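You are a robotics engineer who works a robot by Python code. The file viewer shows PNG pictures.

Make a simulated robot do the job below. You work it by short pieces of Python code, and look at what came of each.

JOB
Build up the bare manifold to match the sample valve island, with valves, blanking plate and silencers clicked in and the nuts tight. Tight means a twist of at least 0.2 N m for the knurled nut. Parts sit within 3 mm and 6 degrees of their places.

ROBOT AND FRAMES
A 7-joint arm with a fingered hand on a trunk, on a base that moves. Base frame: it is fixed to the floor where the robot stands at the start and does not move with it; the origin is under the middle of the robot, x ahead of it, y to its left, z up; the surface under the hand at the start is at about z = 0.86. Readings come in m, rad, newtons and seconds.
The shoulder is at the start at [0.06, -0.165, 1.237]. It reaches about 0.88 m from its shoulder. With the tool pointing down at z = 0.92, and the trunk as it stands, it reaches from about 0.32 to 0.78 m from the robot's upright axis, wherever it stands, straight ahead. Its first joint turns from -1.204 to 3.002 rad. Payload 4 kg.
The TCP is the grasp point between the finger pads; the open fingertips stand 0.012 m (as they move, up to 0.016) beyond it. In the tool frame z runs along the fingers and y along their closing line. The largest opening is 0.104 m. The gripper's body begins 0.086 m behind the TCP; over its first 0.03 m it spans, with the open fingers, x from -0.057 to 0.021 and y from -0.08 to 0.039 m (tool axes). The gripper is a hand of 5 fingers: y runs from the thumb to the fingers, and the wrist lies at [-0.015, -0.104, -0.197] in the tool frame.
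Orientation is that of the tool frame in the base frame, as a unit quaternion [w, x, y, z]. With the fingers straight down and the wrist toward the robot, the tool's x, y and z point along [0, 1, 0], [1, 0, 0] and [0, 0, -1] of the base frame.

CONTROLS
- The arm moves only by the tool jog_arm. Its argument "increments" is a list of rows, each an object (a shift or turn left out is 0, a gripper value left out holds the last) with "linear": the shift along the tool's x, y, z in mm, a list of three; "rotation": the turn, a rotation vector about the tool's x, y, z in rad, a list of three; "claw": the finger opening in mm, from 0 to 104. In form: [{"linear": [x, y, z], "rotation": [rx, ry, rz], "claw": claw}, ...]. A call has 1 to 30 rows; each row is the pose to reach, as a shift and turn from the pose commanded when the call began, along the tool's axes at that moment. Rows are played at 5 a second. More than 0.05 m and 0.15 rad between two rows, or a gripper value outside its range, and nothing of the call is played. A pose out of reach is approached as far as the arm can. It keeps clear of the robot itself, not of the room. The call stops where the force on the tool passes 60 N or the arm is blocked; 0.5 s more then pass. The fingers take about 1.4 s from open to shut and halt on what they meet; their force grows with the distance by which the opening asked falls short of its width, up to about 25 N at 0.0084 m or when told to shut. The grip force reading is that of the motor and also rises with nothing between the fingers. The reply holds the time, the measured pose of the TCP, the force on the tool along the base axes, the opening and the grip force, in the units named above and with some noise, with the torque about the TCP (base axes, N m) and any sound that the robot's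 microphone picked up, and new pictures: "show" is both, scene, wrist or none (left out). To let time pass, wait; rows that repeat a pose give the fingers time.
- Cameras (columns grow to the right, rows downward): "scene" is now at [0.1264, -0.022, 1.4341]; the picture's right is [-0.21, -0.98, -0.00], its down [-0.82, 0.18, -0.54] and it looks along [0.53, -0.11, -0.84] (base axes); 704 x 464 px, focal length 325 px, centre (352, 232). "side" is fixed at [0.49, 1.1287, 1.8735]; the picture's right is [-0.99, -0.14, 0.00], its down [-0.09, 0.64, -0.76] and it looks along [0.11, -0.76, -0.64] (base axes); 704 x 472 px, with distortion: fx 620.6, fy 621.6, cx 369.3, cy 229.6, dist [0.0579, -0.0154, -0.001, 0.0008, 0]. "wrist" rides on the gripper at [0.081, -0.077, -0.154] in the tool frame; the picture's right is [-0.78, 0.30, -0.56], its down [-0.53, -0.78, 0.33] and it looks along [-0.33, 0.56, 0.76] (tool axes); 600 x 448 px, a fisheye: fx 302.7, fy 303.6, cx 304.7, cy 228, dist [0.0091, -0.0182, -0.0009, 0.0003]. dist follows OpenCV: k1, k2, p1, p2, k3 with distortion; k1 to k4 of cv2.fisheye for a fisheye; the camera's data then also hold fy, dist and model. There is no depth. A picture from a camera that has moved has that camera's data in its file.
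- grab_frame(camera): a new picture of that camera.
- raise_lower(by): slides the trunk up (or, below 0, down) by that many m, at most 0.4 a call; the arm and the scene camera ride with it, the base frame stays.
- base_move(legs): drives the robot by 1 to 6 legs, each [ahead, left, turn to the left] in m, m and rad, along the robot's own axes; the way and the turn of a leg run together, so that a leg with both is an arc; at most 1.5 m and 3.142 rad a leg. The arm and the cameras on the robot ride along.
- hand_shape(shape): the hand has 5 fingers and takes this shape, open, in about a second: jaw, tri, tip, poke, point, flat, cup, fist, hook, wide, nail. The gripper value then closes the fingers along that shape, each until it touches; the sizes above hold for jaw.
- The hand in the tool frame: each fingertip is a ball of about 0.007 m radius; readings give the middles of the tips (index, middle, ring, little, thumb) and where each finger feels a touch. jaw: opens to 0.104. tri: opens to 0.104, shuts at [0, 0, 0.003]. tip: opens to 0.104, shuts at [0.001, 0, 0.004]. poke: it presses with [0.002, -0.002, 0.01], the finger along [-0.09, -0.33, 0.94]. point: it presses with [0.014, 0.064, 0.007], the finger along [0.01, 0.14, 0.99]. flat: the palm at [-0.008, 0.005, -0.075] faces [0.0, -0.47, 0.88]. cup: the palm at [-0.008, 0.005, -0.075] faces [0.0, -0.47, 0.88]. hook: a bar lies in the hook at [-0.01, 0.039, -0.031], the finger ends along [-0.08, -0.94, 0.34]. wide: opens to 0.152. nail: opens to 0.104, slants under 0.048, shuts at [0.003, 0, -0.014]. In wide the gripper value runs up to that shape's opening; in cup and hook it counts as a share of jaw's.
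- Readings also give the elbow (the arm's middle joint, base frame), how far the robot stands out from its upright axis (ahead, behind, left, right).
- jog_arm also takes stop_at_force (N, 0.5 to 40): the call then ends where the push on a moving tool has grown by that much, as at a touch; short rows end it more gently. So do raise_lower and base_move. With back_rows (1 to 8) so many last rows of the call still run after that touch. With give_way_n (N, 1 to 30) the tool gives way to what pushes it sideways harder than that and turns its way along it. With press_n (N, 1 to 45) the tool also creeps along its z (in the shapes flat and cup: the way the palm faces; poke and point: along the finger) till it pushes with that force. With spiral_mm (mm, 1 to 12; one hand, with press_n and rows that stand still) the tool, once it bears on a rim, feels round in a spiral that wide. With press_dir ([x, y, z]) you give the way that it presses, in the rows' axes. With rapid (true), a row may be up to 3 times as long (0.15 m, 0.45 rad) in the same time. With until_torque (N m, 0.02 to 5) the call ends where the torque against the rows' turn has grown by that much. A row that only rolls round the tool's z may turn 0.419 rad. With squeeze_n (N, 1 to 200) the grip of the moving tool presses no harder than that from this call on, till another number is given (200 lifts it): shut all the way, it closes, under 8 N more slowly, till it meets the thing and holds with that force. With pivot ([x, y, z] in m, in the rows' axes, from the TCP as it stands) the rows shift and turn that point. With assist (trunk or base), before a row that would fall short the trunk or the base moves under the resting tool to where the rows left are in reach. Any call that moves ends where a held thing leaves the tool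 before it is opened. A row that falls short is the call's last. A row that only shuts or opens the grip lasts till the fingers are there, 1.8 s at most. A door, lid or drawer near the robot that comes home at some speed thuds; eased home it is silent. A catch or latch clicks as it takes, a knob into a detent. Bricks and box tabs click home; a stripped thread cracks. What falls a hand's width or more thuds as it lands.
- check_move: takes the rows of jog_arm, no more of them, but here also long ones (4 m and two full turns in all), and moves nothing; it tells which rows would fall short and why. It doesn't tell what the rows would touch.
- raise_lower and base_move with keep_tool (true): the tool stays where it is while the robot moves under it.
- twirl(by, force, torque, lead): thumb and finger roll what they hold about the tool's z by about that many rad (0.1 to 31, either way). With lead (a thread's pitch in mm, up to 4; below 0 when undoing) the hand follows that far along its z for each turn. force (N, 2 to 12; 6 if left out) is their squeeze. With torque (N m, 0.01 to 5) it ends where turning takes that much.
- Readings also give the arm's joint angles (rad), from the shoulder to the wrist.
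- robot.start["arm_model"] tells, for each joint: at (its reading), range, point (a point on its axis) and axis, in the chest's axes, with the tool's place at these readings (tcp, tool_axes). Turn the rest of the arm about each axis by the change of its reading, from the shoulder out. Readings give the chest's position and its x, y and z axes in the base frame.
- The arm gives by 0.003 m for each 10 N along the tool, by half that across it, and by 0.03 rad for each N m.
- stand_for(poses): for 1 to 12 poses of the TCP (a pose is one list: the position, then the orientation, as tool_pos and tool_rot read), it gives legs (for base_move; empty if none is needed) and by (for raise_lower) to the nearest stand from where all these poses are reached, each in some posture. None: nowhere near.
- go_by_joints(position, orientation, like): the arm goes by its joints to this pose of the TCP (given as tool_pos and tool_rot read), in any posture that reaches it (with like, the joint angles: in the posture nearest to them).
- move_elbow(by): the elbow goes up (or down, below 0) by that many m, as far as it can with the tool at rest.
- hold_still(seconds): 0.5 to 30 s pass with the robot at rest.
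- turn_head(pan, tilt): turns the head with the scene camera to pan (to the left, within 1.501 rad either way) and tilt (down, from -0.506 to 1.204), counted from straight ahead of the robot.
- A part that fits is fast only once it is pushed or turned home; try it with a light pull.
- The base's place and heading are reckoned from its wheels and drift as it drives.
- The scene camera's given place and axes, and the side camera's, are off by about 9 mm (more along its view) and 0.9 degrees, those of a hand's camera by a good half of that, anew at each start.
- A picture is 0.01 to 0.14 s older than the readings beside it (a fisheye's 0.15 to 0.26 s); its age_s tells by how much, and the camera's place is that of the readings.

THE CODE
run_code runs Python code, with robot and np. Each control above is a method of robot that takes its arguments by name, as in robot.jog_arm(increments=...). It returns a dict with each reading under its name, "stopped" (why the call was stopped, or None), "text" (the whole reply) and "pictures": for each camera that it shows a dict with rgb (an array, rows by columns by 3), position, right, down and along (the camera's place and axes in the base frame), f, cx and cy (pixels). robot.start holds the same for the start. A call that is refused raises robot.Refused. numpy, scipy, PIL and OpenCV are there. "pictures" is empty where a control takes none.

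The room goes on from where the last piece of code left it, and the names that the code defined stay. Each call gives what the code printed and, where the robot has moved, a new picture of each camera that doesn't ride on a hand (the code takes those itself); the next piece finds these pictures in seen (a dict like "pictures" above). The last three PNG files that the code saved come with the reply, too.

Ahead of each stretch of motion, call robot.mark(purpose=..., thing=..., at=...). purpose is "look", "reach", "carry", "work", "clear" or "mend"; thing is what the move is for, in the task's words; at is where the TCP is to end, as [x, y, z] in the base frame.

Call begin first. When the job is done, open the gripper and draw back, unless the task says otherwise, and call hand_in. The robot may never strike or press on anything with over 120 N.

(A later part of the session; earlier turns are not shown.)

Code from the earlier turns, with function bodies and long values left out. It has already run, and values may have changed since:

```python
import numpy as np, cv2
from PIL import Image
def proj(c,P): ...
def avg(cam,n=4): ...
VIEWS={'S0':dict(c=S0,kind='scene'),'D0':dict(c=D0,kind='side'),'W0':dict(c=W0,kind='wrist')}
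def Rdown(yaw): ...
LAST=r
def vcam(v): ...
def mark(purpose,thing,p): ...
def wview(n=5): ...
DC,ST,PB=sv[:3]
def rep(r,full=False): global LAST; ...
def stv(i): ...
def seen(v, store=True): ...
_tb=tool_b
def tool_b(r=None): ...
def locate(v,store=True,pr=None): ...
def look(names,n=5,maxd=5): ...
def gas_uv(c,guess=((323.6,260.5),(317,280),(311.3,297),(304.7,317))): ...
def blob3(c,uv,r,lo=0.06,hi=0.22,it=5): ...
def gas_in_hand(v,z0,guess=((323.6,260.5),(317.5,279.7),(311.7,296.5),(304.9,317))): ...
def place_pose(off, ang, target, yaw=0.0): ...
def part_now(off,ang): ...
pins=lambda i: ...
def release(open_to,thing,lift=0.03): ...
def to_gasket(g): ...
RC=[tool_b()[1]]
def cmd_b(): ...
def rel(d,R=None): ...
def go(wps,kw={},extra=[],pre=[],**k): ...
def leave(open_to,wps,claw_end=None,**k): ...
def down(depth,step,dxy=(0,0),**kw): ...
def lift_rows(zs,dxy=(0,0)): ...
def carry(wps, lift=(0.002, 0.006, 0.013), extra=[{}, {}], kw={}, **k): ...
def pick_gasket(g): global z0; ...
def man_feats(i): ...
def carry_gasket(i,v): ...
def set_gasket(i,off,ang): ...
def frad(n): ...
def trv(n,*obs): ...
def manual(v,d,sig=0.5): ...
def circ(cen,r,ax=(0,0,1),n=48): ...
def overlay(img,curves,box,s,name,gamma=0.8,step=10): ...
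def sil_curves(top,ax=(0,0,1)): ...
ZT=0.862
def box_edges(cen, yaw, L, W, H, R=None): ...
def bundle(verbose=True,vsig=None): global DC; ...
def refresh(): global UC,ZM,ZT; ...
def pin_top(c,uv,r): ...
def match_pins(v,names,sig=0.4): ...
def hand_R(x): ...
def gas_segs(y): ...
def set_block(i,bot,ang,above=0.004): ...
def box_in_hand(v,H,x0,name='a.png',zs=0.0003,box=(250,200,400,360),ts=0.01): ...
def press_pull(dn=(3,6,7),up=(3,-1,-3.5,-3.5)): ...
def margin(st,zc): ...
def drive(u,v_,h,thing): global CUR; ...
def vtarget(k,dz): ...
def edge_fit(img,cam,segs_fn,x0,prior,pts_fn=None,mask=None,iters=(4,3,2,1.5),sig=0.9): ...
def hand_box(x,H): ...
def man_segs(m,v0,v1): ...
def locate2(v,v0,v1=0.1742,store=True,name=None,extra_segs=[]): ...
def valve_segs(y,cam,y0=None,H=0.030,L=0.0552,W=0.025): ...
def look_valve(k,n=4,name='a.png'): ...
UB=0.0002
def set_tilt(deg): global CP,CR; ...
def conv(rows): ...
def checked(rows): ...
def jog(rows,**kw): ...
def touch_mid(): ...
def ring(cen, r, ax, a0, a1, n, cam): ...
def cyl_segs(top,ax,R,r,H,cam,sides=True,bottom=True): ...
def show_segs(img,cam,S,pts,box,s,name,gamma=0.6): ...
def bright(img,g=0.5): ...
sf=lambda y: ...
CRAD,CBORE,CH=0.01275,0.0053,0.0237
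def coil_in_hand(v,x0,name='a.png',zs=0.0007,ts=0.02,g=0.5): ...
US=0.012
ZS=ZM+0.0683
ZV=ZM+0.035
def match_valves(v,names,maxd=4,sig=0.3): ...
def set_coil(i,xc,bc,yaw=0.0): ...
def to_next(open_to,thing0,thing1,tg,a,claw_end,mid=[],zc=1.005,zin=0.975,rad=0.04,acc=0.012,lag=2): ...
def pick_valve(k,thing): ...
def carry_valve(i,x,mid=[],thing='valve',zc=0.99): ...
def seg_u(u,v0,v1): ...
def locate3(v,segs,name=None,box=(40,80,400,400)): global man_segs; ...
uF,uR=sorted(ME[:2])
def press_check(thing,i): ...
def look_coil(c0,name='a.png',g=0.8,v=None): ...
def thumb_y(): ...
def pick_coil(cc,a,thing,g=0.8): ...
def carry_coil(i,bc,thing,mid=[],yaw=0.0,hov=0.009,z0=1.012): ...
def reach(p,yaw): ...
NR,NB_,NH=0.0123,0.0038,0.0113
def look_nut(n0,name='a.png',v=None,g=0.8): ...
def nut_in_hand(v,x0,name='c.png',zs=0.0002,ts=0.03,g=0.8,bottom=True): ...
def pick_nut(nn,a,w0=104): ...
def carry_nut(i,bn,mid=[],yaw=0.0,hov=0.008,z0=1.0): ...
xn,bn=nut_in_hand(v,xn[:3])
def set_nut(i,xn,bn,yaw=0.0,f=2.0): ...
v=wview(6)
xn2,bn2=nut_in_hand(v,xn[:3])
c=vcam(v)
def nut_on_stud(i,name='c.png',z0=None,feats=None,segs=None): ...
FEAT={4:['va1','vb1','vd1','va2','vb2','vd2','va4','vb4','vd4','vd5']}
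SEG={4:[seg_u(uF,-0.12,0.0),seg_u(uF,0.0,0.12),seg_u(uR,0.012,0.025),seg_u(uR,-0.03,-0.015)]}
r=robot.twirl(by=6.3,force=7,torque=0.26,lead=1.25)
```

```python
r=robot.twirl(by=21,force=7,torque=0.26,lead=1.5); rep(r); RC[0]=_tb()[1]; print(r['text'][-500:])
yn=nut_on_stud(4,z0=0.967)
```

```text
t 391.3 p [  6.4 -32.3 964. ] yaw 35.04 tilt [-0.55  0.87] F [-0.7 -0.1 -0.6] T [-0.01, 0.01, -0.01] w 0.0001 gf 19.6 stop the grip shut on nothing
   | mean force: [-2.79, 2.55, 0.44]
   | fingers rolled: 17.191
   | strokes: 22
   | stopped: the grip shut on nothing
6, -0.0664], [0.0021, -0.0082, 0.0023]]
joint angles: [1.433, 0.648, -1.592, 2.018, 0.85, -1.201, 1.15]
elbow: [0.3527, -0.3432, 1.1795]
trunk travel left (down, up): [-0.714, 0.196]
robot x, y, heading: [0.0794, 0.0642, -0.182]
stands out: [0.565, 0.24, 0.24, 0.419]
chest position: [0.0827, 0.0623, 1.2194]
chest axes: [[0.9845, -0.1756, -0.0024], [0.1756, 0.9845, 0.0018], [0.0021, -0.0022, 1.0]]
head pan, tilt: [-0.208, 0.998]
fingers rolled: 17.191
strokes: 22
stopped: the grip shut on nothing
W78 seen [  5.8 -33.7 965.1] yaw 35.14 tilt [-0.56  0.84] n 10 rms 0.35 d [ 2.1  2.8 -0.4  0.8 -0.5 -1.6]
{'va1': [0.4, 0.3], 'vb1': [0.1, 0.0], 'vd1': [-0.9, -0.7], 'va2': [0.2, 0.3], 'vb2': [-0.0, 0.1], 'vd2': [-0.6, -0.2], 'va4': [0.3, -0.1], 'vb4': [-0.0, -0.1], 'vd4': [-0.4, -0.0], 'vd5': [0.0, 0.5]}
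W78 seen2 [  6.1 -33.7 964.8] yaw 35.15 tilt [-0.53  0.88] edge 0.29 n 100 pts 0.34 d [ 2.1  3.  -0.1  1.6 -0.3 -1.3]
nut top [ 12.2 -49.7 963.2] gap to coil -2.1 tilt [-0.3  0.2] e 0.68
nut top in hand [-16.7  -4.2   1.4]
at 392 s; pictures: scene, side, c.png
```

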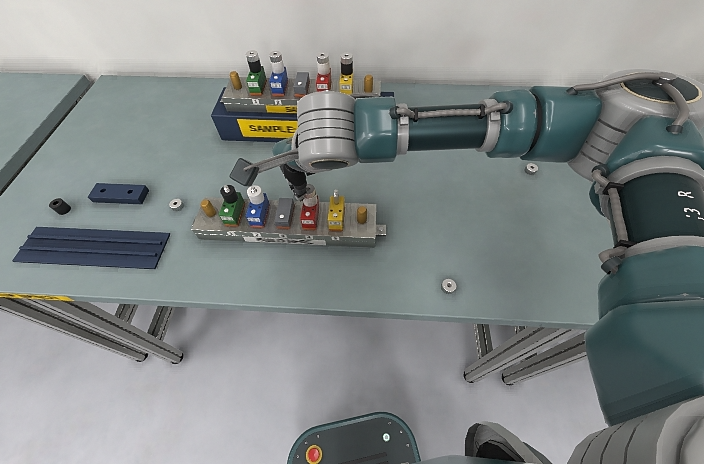

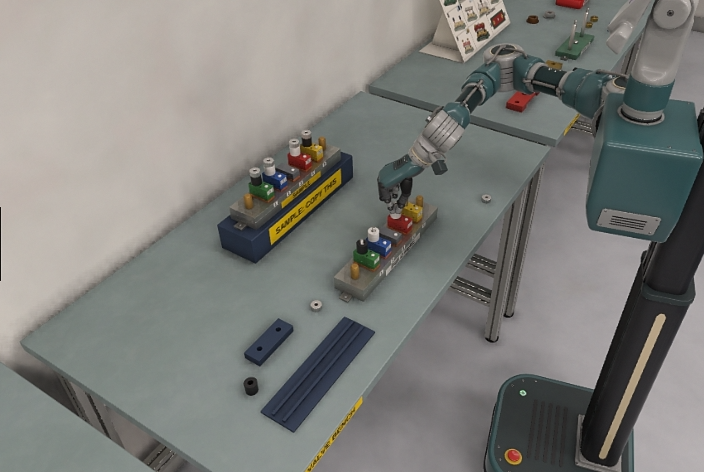

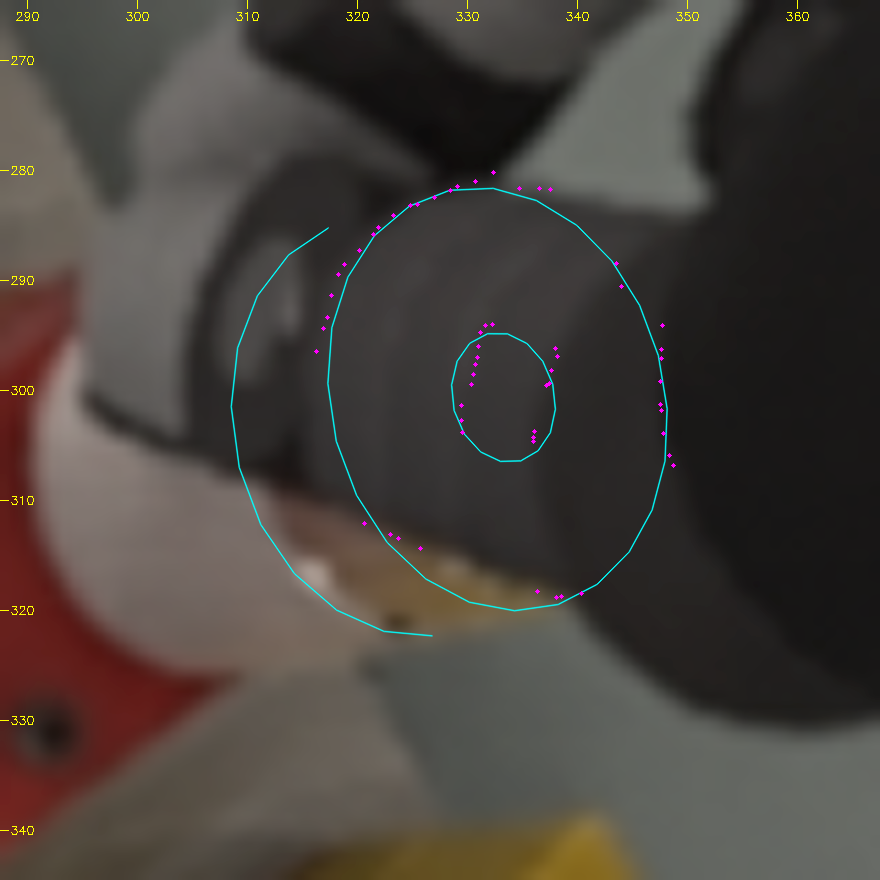

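```python
print(r['text'])
c=vcam(list(VIEWS)[-1]); Image.fromarray(c['rgb']).resize((1200,896)).save('b.png')
S=avg('scene',6); Image.fromarray(S['rgb'][170:250,200:390]).resize((1330,560),Image.BICUBIC).save('a.png')
D_=avg('side',6); Image.fromarray(D_['rgb'][170:290,330:450]).resize((960,960),Image.BICUBIC).save('c.png')
```

```text
time: 391.3
tool_pos: [0.5902, -0.0186, 0.964]
tool_rot: [-0.006, 0.642, 0.766, 0.006]
force: [-0.7, 0.2, -0.6]
mean force: [-2.79, 2.55, 0.44]
ft_torque: [-0.01, 0.01, -0.01]
width: 0.0001
grasp_force: 19.6
shape: tip
fingertips: [[0.0019, 0.0017, 0.0025], [-0.008, -0.0039, -0.0523], [-0.0248, -0.0072, -0.0597], [-0.0366, -0.0076, -0.0664], [0.0021, -0.0082, 0.0023]]
joint angles: [1.433, 0.648, -1.592, 2.018, 0.85, -1.201, 1.15]
elbow: [0.3527, -0.3432, 1.1795]
trunk travel left (down, up): [-0.714, 0.196]
robot x, y, heading: [0.0794, 0.0642, -0.182]
stands out: [0.565, 0.24, 0.24, 0.419]
chest position: [0.0827, 0.0623, 1.2194]
chest axes: [[0.9845, -0.1756, -0.0024], [0.1756, 0.9845, 0.0018], [0.0021, -0.0022, 1.0]]
head pan, tilt: [-0.208, 0.998]
fingers rolled: 17.191
strokes: 22
stopped: the grip shut on nothing
at 392 s; pictures: b.png, a.png, c.png
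```

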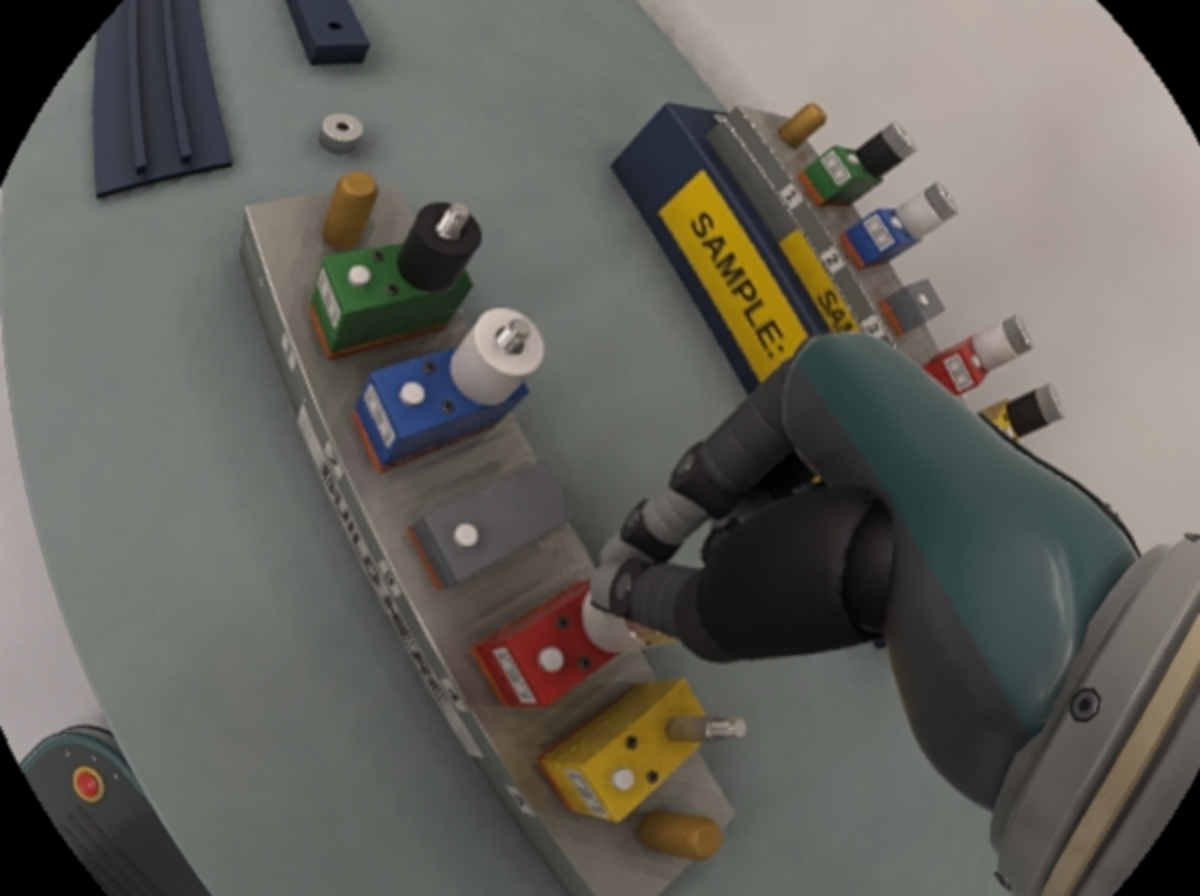

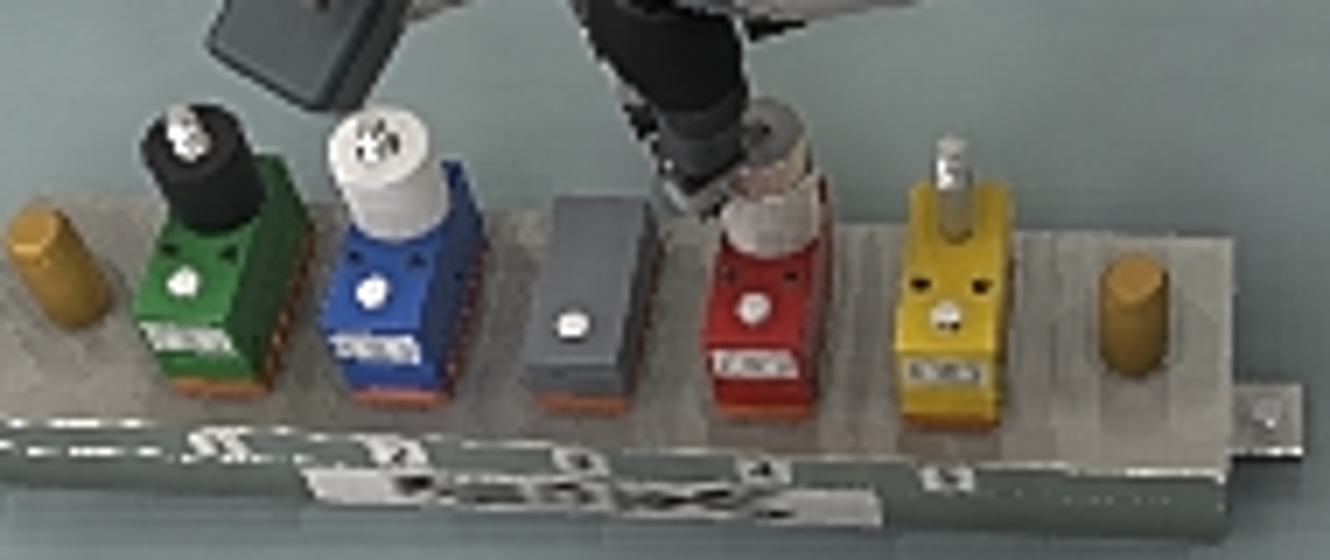

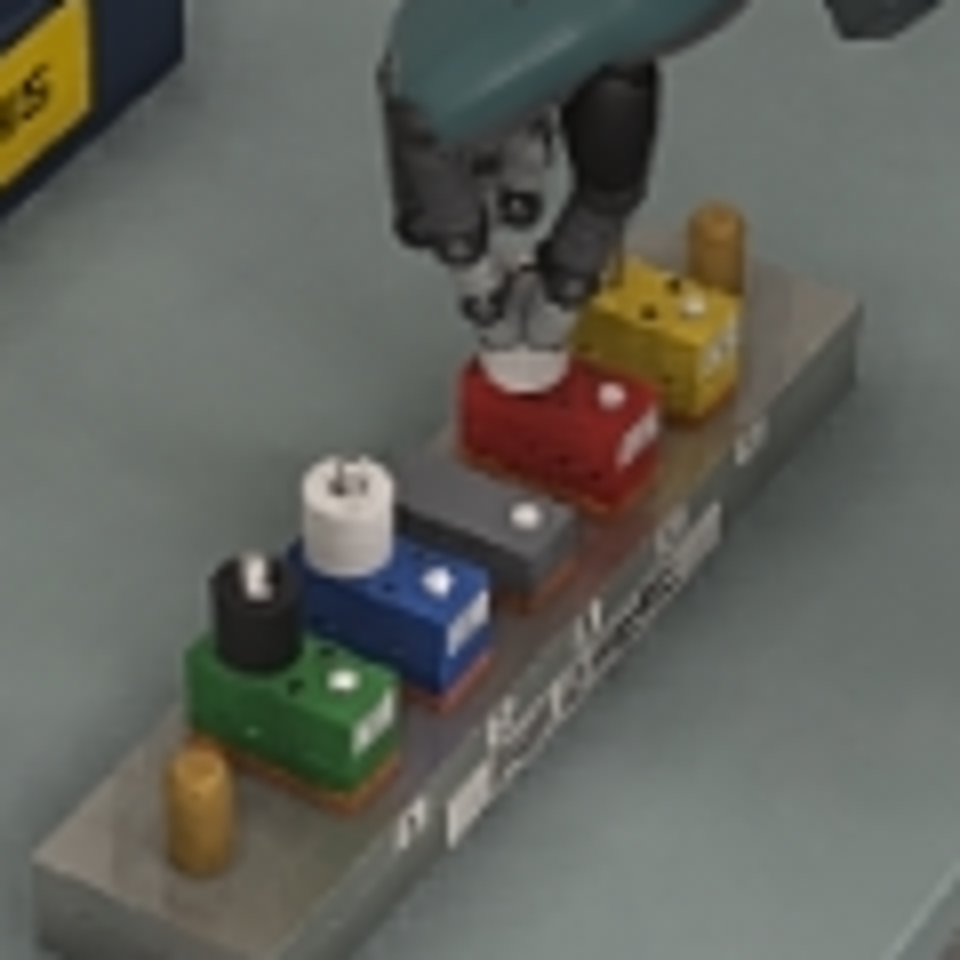

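```python
ZN=ZV+CH+NH
a=np.radians(35); tp=np.array([UB+US,stv(4),ZN-0.002])-Rdown(a)@[0.001,0,0]
mark('mend','knurled nut',tp)
r=go([(tp,a)],pre=[{'claw':40}],vmax=0.006,acc=0.004,claw=[(0,40),(0.7,40),(1,34)],extra=[{},{}])
SEG[4]=[seg_u(uF,-0.12,0.0),seg_u(uF,0.0,0.12),seg_u(uR,0.012,0.025)]
yn=nut_on_stud(4,z0=ZN)
```

```text
t 394.8 p [ 13.5 -49.9 961.8] yaw 35.13 tilt [-0.18 -0.04] F [-0.2 -0.3  0.3] T [-0.05, 0.0, 0.0] w 0.0335 gf 0.0 stop None
   | mean force: [0.05, 0.18, -0.08]
   | joints allow a turn about the tool's z of: [2.094, -3.665]
W79 seen [ 13.1 -51.8 963.2] yaw 35.19 tilt [-0.18 -0.02] n 10 rms 0.41 d [ 1.3  1.1  0.   0.8 -0.5 -0.6]
{'va1': [0.3, 0.4], 'vb1': [0.0, 0.1], 'vd1': [-0.9, -0.7], 'va2': [0.2, 0.5], 'vb2': [0.1, -0.0], 'vd2': [-0.9, -0.1], 'va4': [0.3, -0.0], 'vb4': [0.2, -0.2], 'vd4': [-0.4, -0.1], 'vd5': [-0.1, 0.4]}
W79 seen2 [ 13.3 -51.8 963. ] yaw 35.17 tilt [-0.15  0.01] edge 0.31 n 93 pts 0.39 d [ 1.3  1.2  0.3  1.2 -0.   0.1]
nut top [ 12.2 -49.8 966.3] gap to coil 1.0 tilt [ 1.  -0.3] e 0.28
nut top in hand [ 2.2  0.2 -3.3]
at 395 s; pictures: scene, side, c.png
```

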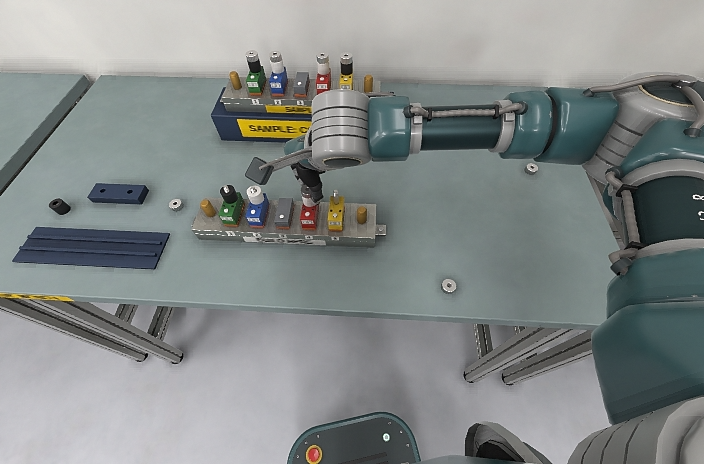

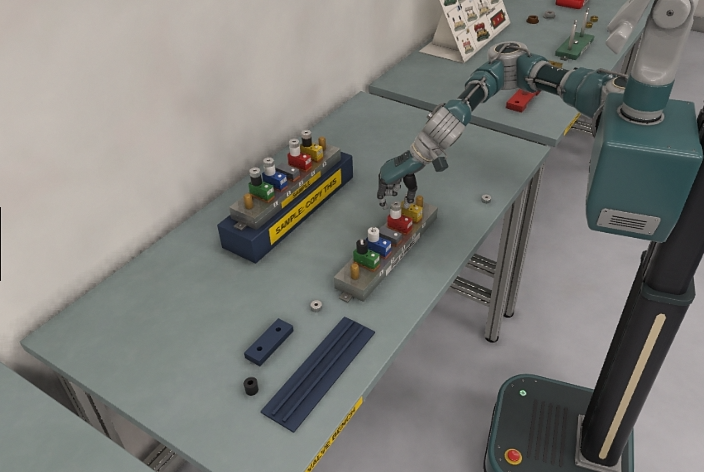

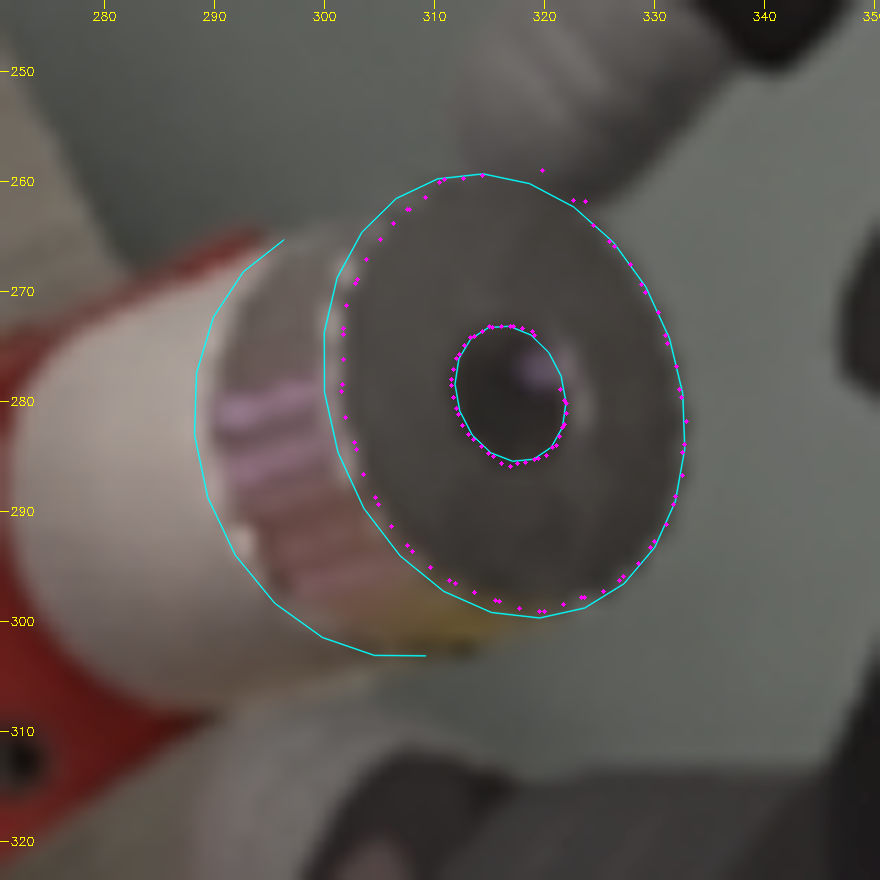

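```python
mark('work','knurled nut',(UB+US,stv(4),ZN-0.002))
def tips(): return [l for l in LAST['text'].split('\n') if l.startswith('fingertips')][0]
r=jog([{'linear':[1.5,0,-0.5],'claw':31},{'linear':[1.5,0,-0.5],'claw':0},{'linear':[1.5,0,-0.5]},{'linear':[1.5,0,-0.5]}],squeeze_n=200); print(tips())
yn=nut_on_stud(4,z0=ZN)
```

```text
t 396.3 p [ 12.5 -49.2 963.8] yaw 35.22 tilt [-0.12  0.09] F [1.  0.  0.6] T [0.01, -0.02, 0.01] w 0.0192 gf 25.7 stop None
   | mean force: [1.36, 0.19, 0.13]
   | touch: [[-0.0001, 0.0118, 0.0045], -, -, -, [0.0005, -0.0127, 0.0015]]
   | joints allow a turn about the tool's z of: [2.094, -3.665]
fingertips: [[0.0008, 0.0153, 0.0041], [-0.0087, -0.0033, -0.0529], [-0.0249, -0.0075, -0.0616], [-0.0364, -0.0078, -0.0662], [-0.0001, -0.0172, 0.003]]
skip vb1 [183.0756 129.5739] [185.9419 139.2135]
W80 seen [ 12.6 -50.  963.1] yaw 35.27 tilt [-0.12  0.08] n 10 rms 0.38 d [ 1.   3.4  0.9  0.3 -0.3 -0.8]
{'va1': [0.2, 0.2], 'vb1': [-0.0, -0.0], 'vd1': [-1.0, -0.6], 'va2': [0.3, 0.4], 'vb2': [0.1, 0.1], 'vd2': [-0.7, -0.2], 'va4': [0.2, 0.0], 'vb4': [0.1, -0.3], 'vd4': [-0.6, -0.1], 'vd5': [-0.1, 0.2]}
W80 seen2 [ 12.7 -50.  962.9] yaw 35.24 tilt [-0.11  0.09] edge 0.32 n 96 pts 0.36 d [ 1.   3.4  1.1  0.3  0.  -0.3]
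nut top [ 12.2 -49.8 965.8] gap to coil 0.6 tilt [-0.5  0.2] e 0.15
nut top in hand [ 0.4 -0.3 -2.9]
at 396 s; pictures: scene, side, c.png
```

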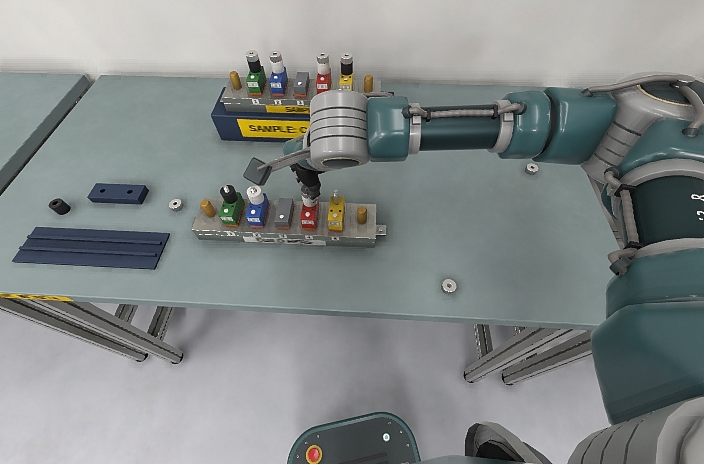

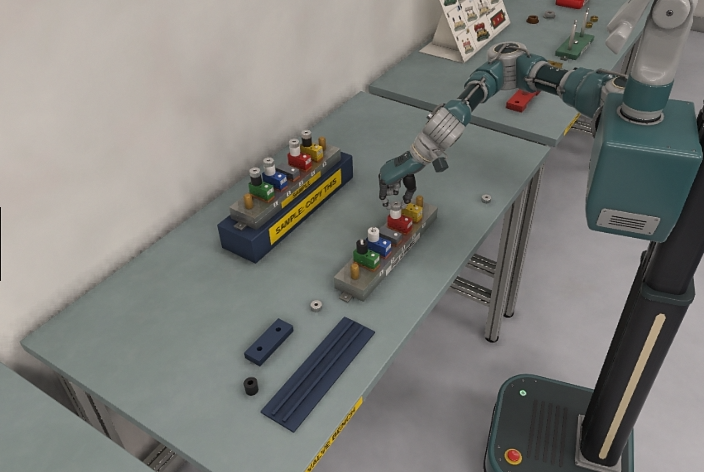

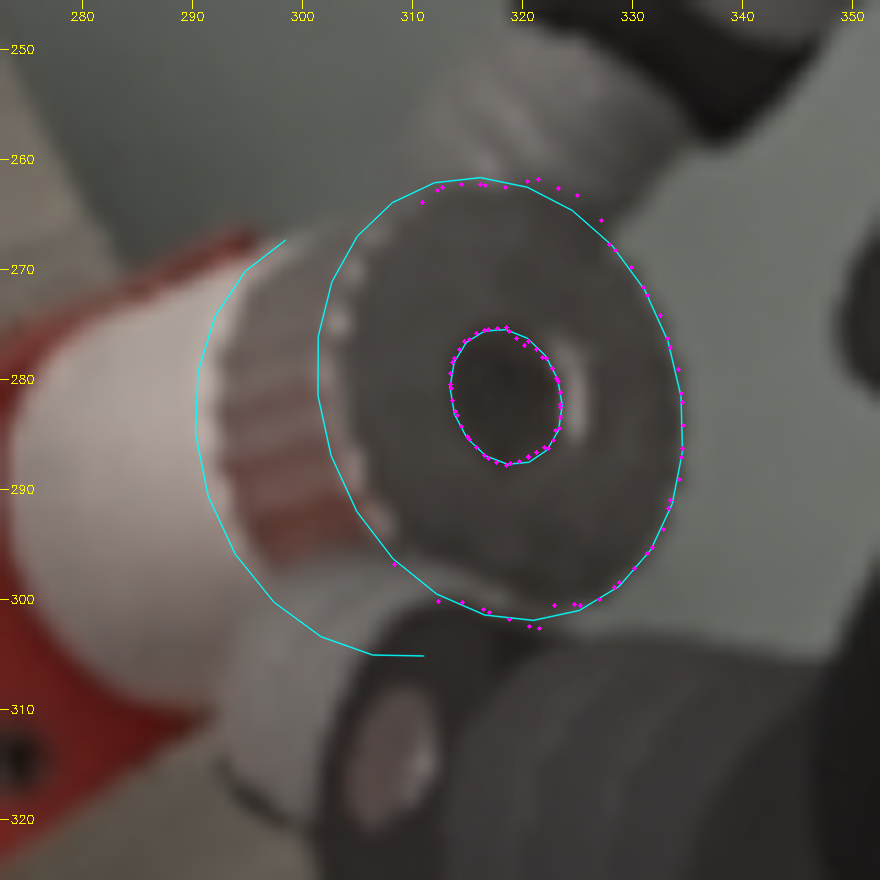

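```python
def turn(ang,step=0.04,tq=0.25,piv=(0.0004,-0.0003,0),**kw):
    n=int(round(ang/step)); rows=[{'rotation':[0,0,step*(k+1)]} for k in range(n)]
    r=jog(checked(rows),until_torque=tq,pivot=list(piv),**kw); print(tips(), 'T',r['ft_torque']); return r
r=turn(0.6)
Image.fromarray(avg('wrist',3)['rgb'][200:360,240:400]).resize((960,960),Image.BICUBIC).save('a.png')
```

```text
t 401.8 p [ 12.2 -48.8 964.4] yaw 4.44 tilt [0.18 0.15] F [-0.8 -2.3  0.3] T [-0.02, -0.02, 0.25] w 0.0174 gf 25.0 stop stopped in row 15: the torque grew by the amount asked; the commanded pose is now the measured one
   | touch: [[-0.0001, 0.0118, 0.0025], -, -, -, [0.001, -0.0124, 0.0023]]
   | joints allow a turn about the tool's z of: [1.571, -4.189]
   | stopped in row 15: the torque grew by the amount asked; the commanded pose is now the measured one
fingertips: [[0.0001, 0.0144, 0.0025], [-0.0084, -0.0029, -0.0584], [-0.0245, -0.0047, -0.067], [-0.0363, -0.0063, -0.0704], [0.001, -0.0167, 0.0024]] T [-0.02, -0.02, 0.25]
at 402 s; pictures: scene, side, a.png
```

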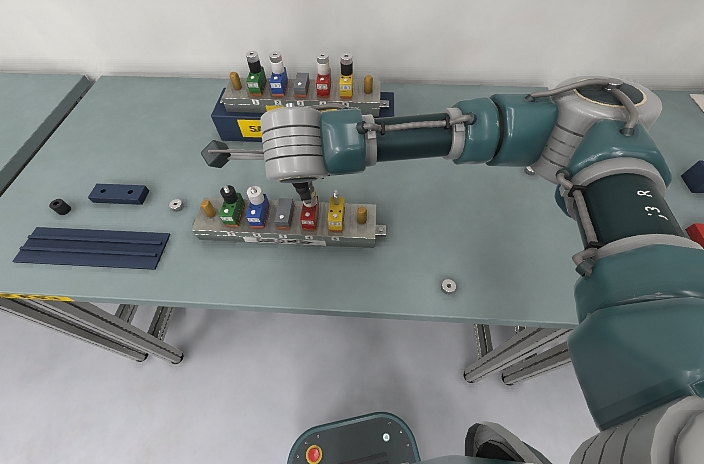

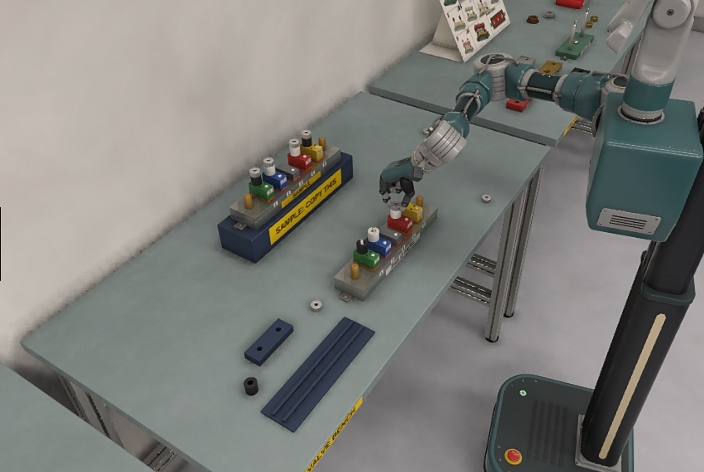

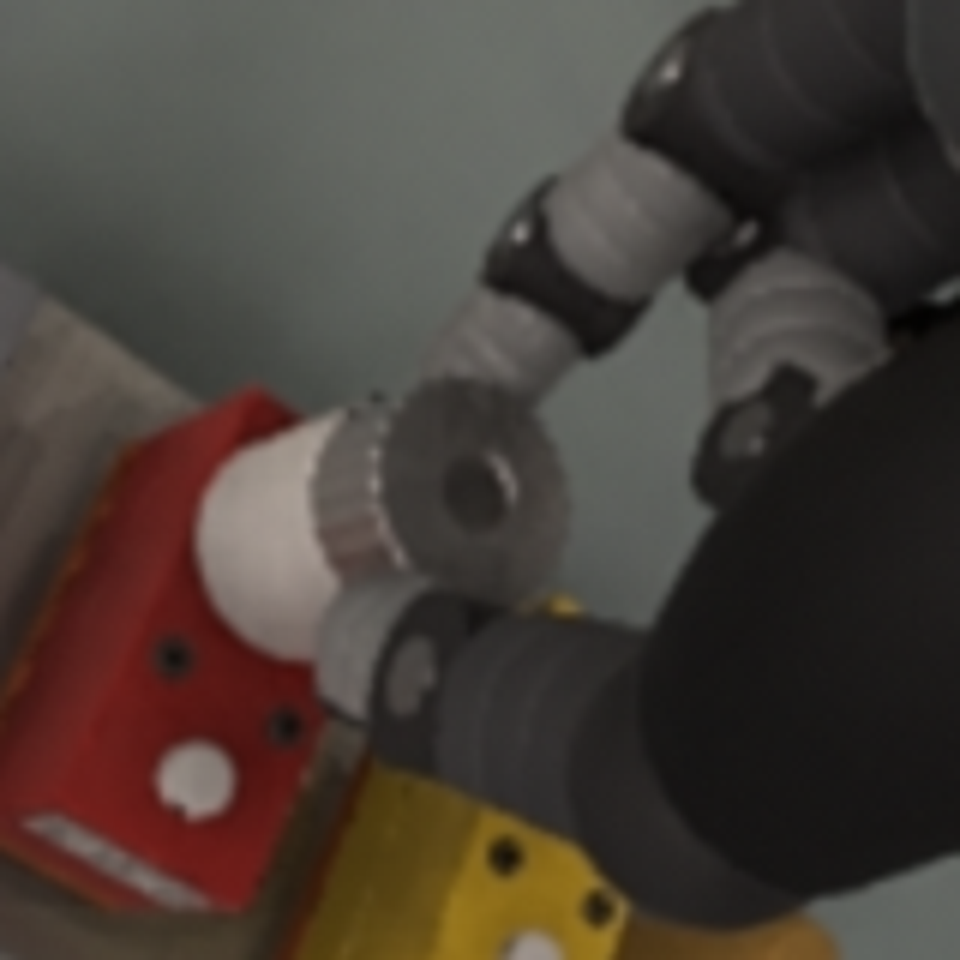

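```python
rows=[{'rotation':[0,0,x_]} for x_ in (0.04,0.08,0.11,0.13,0.13)]
r=jog(rows,until_torque=0.09,pivot=[0.0004,-0.0003,0]); print(tips(),r['ft_torque'])
yn=nut_on_stud(4,z0=ZN)
```

```text
t 403.1 p [ 12.1 -48.4 964.4] yaw -0.55 tilt [-0.02  0.26] F [-0.5 -1.3  0.9] T [-0.02, -0.01, 0.3] w 0.0174 gf 24.9 stop stopped in row 4: the torque grew by the amount asked; the commanded pose is now the measured one
   | touch: [[-0.0001, 0.012, 0.0028], -, -, -, [0.0011, -0.0127, 0.0019]]
   | joints allow a turn about the tool's z of: [1.571, -4.363]
   | stopped in row 4: the torque grew by the amount asked; the commanded pose is now the measured one
fingertips: [[0.0001, 0.0144, 0.0025], [-0.0084, -0.0029, -0.0584], [-0.0245, -0.0047, -0.067], [-0.0363, -0.0063, -0.0704], [0.0005, -0.0165, 0.0022]] [-0.02, -0.01, 0.3]
W81 seen [ 12.5 -50.2 963.6] yaw -0.38 tilt [-0.07  0.19] n 10 rms 0.39 d [ 2.   1.4  0.4  0.6 -0.5 -3.3]
{'va1': [0.6, -0.1], 'vb1': [0.0, -0.2], 'vd1': [-1.1, 0.4], 'va2': [0.4, -0.0], 'vb2': [0.1, -0.2], 'vd2': [-0.4, 0.6], 'va4': [0.0, -0.2], 'vb4': [-0.1, -0.3], 'vd4': [-0.3, 0.3], 'vd5': [0.2, 0.3]}
W81 seen2 [ 12.5 -50.3 963.5] yaw -0.41 tilt [-0.07  0.19] edge 0.18 n 93 pts 0.39 d [ 2.   1.3  0.4  0.3 -0.3 -2.8]
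nut top [ 12.1 -50.  966.1] gap to coil 0.9 tilt [ 0.1 -0.3] e 0.23
nut top in hand [ 0.3 -0.4 -2.6]
at 403 s; pictures: scene, side, c.png
```

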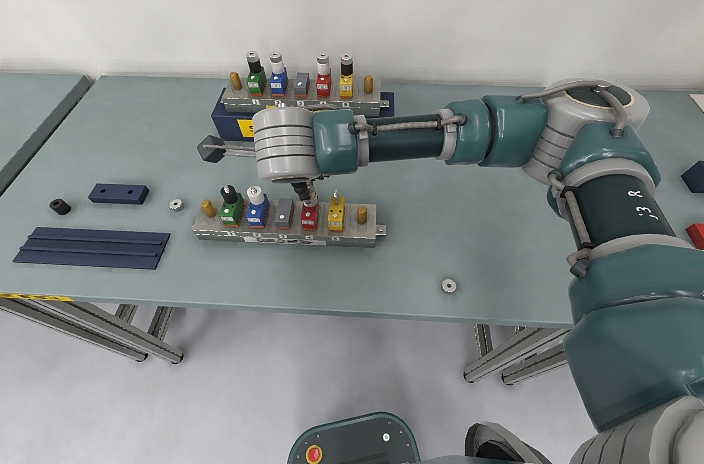

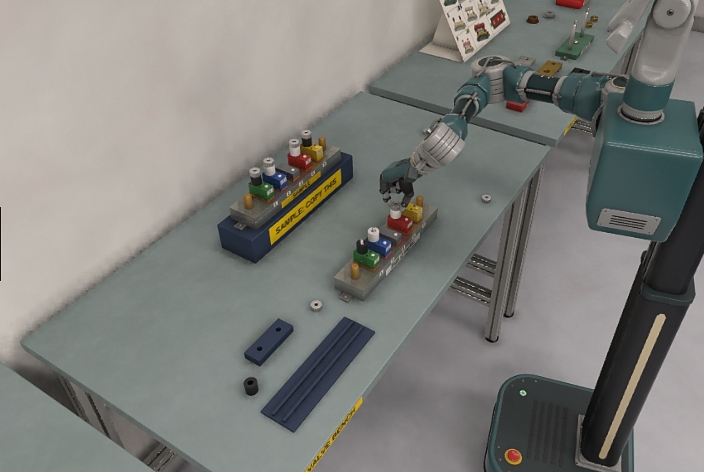

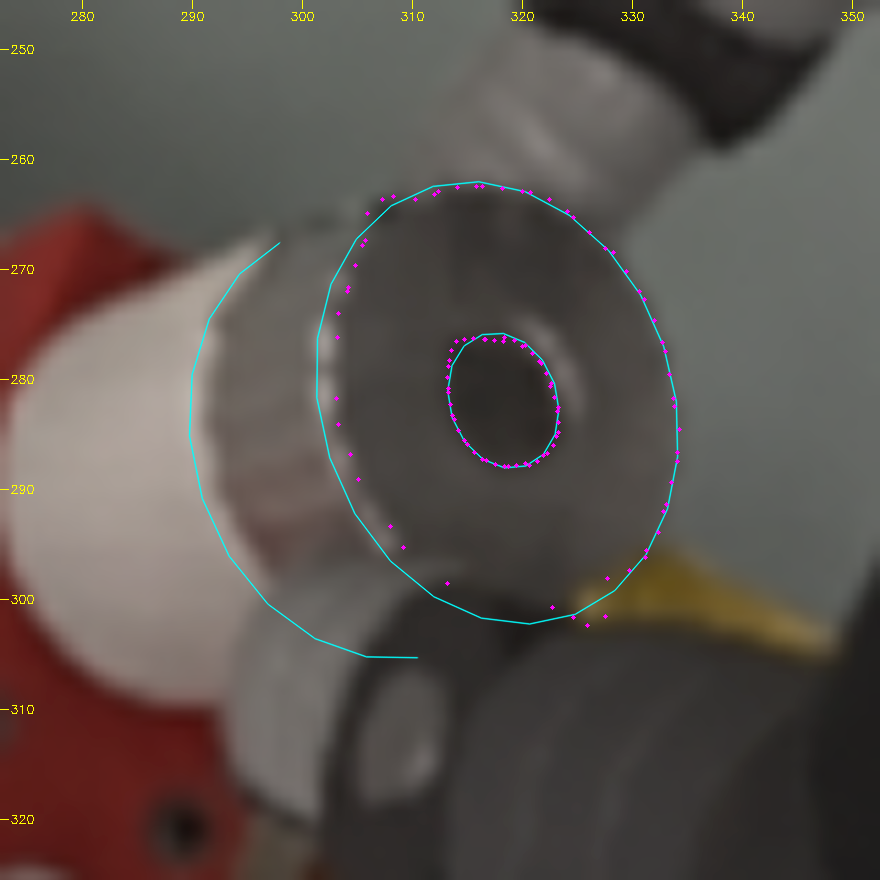

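```python
ZN=0.966
a=np.radians(0); n0=PB['nD'].copy(); tg=np.r_[n0[:2],0.893]
r=to_next(34,'knurled nut','knurled nut',tg,a,38,mid=[((0.05,-0.24,1.0),0.0,0.1)],zc=1.005,zin=0.945,rad=0.03)
nn=look_nut(n0)
```

```text
21
t 408.2 p [ 180.5 -523.6  892.9] yaw -0.69 tilt [-0.05 -0.16] F [-0.1 -0.2 -0.5] T [0.0, -0.01, 0.0] w 0.0385 gf 0.0 stop None
   | mean force: [-0.02, -0.36, 0.37]
   | joints allow a turn about the tool's z of: [2.269, -1.396]
nut [ 180.3 -521.2  871.4] off [-0.8  1.4  0.2] R [12.44  3.82] e 0.14
at 408 s; pictures: scene, side, a.png
```

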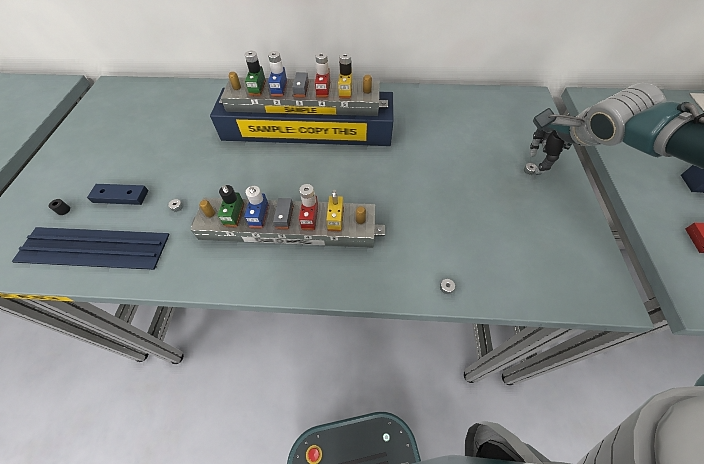

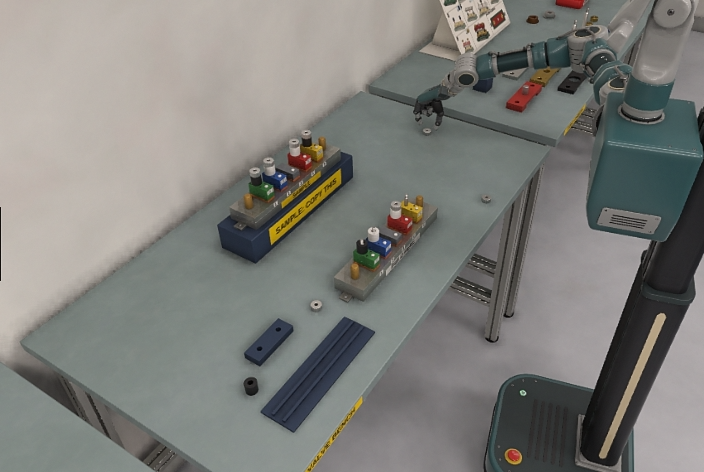

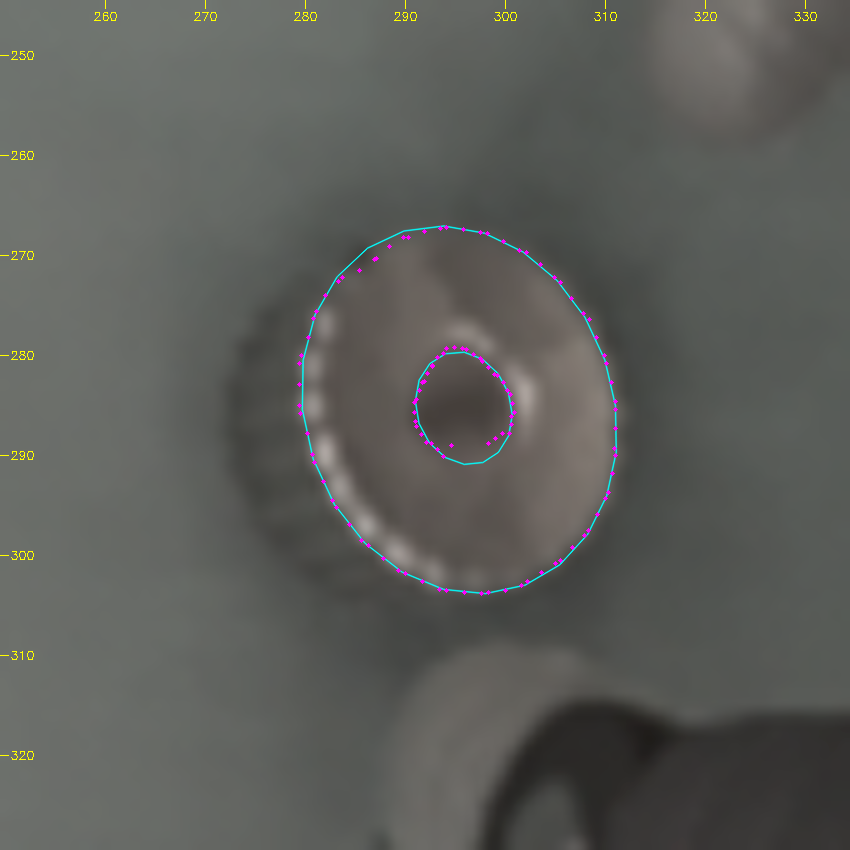

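```python
NR=0.0124
def pick_nut(nn,a,dz=0.0122):
    tg=np.r_[nn[:2],ZT+dz]-Rdown(a)@[0.0003,0,0]; mark('reach','knurled nut',tg)
    go([(tg+[0,0,0.013],a,0.004),(tg,a)],vmax=0.006,acc=0.005,claw=[(0,38),(0.5,38),(1,33)],extra=[{},{'claw':0},{},{}],kw=dict(squeeze_n=10))
    print(tips())
    v=wview(5); return nut_in_hand(v,[0.0003,0,tool_b()[0][2]-nn[2]])
xn,bn=pick_nut(nn,a)
```

```text
t 411.3 p [ 178.5 -521.5  874. ] yaw -0.22 tilt [-0.01  0.  ] F [-0.7 -0.4 -0.2] T [0.01, 0.02, 0.0] w 0.021 gf 10.0 stop None
   | mean force: [0.07, 0.03, 0.1]
   | touch: [[0.0001, 0.0126, 0.0044], -, -, -, [-0.0002, -0.013, 0.0029]]
   | joints allow a turn about the tool's z of: [2.269, -0.175]
fingertips: [[0.0002, 0.0162, 0.004], [-0.0084, -0.0043, -0.0557], [-0.0247, -0.0063, -0.0642], [-0.0352, -0.007, -0.0696], [0.0007, -0.0181, 0.0031]]
nut top [-1.57  0.32  2.64] tilt [-1.17  1.6 ] bottom [-1.34  0.01 13.94] e 0.45 116
at 411 s; pictures: scene, side, c.png
```

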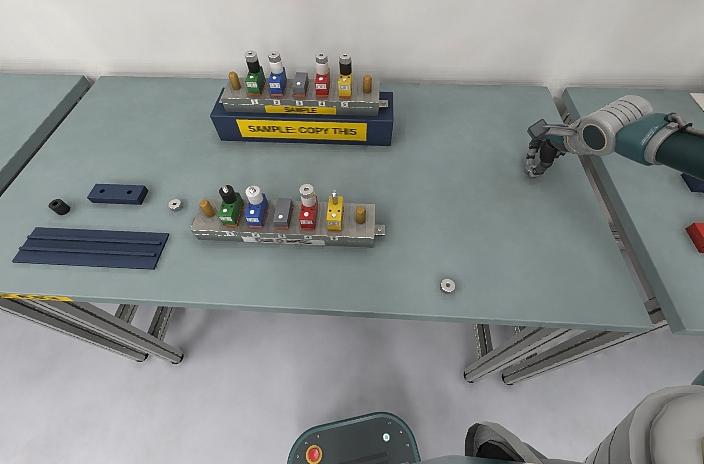

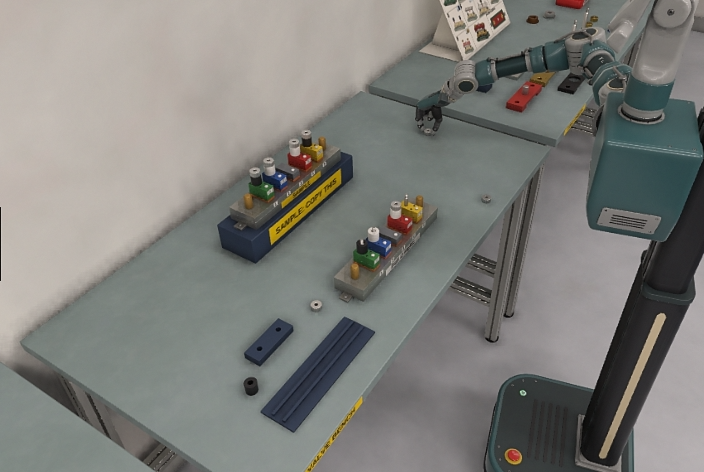

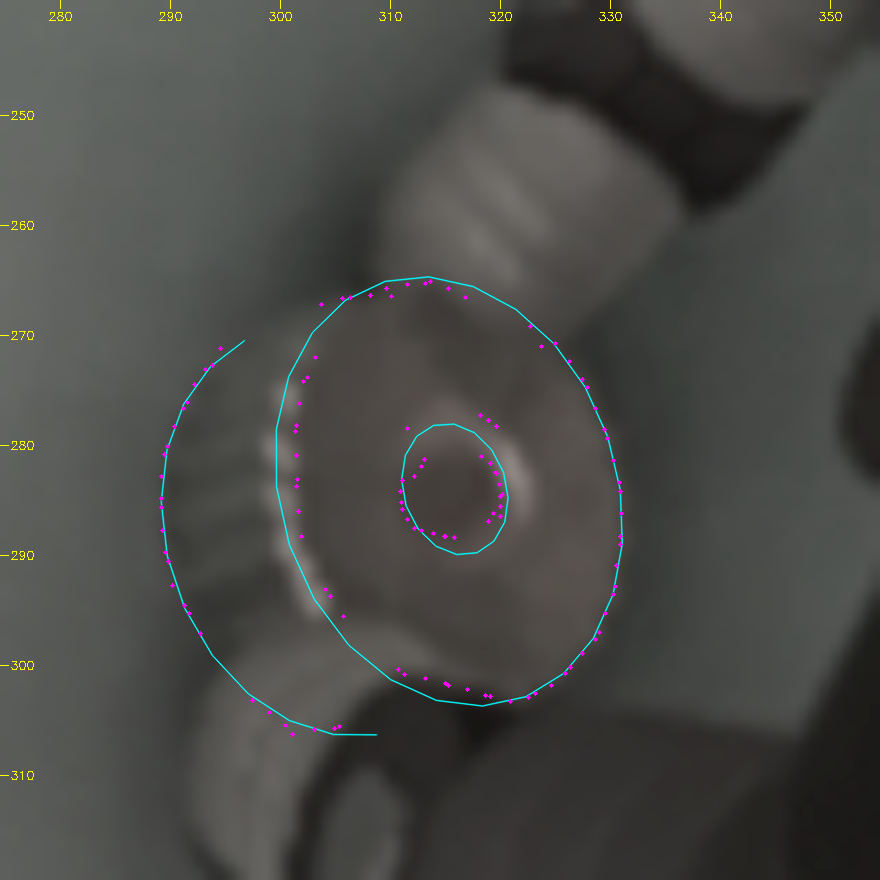

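```python
p,R=cmd_b(); mark('mend','knurled nut',p+[0,-0.0012,-0.002])
r=jog([{'claw':30},{'linear':[-1.2,0,2.0]},{'linear':[-1.2,0,2.2]},{'linear':[-1.2,0,2.2],'claw':0},{'linear':[-1.2,0,2.2]},{'linear':[-1.2,0,2.2]}],squeeze_n=9)
print(tips()); v=wview(5); xn,bn=nut_in_hand(v,[0.0,0,tool_b()[0][2]-nn[2]])
```

```text
t 414.5 p [ 177.7 -522.8  872.1] yaw -0.24 tilt [-0.02 -0.04] F [ 0.9 -0.5  2.5] T [0.0, -0.06, -0.02] w 0.0194 gf 8.9 stop None
   | mean force: [0.56, -0.41, 2.56]
   | touch: [[0.0006, 0.0127, 0.0059], -, -, -, [0.0005, -0.0132, 0.0032]]
   | joints allow a turn about the tool's z of: [2.269, -0.175]
fingertips: [[0.0002, 0.0162, 0.004], [-0.0093, -0.0045, -0.0549], [-0.024, -0.0074, -0.0629], [-0.0361, -0.0082, -0.0675], [0.0007, -0.0181, 0.0031]]
nut top [-1.11 -0.35  0.73] tilt [-3.45  1.21] bottom [-0.43 -0.59 12.01] e 0.44 118
at 415 s; pictures: scene, side, c.png
```

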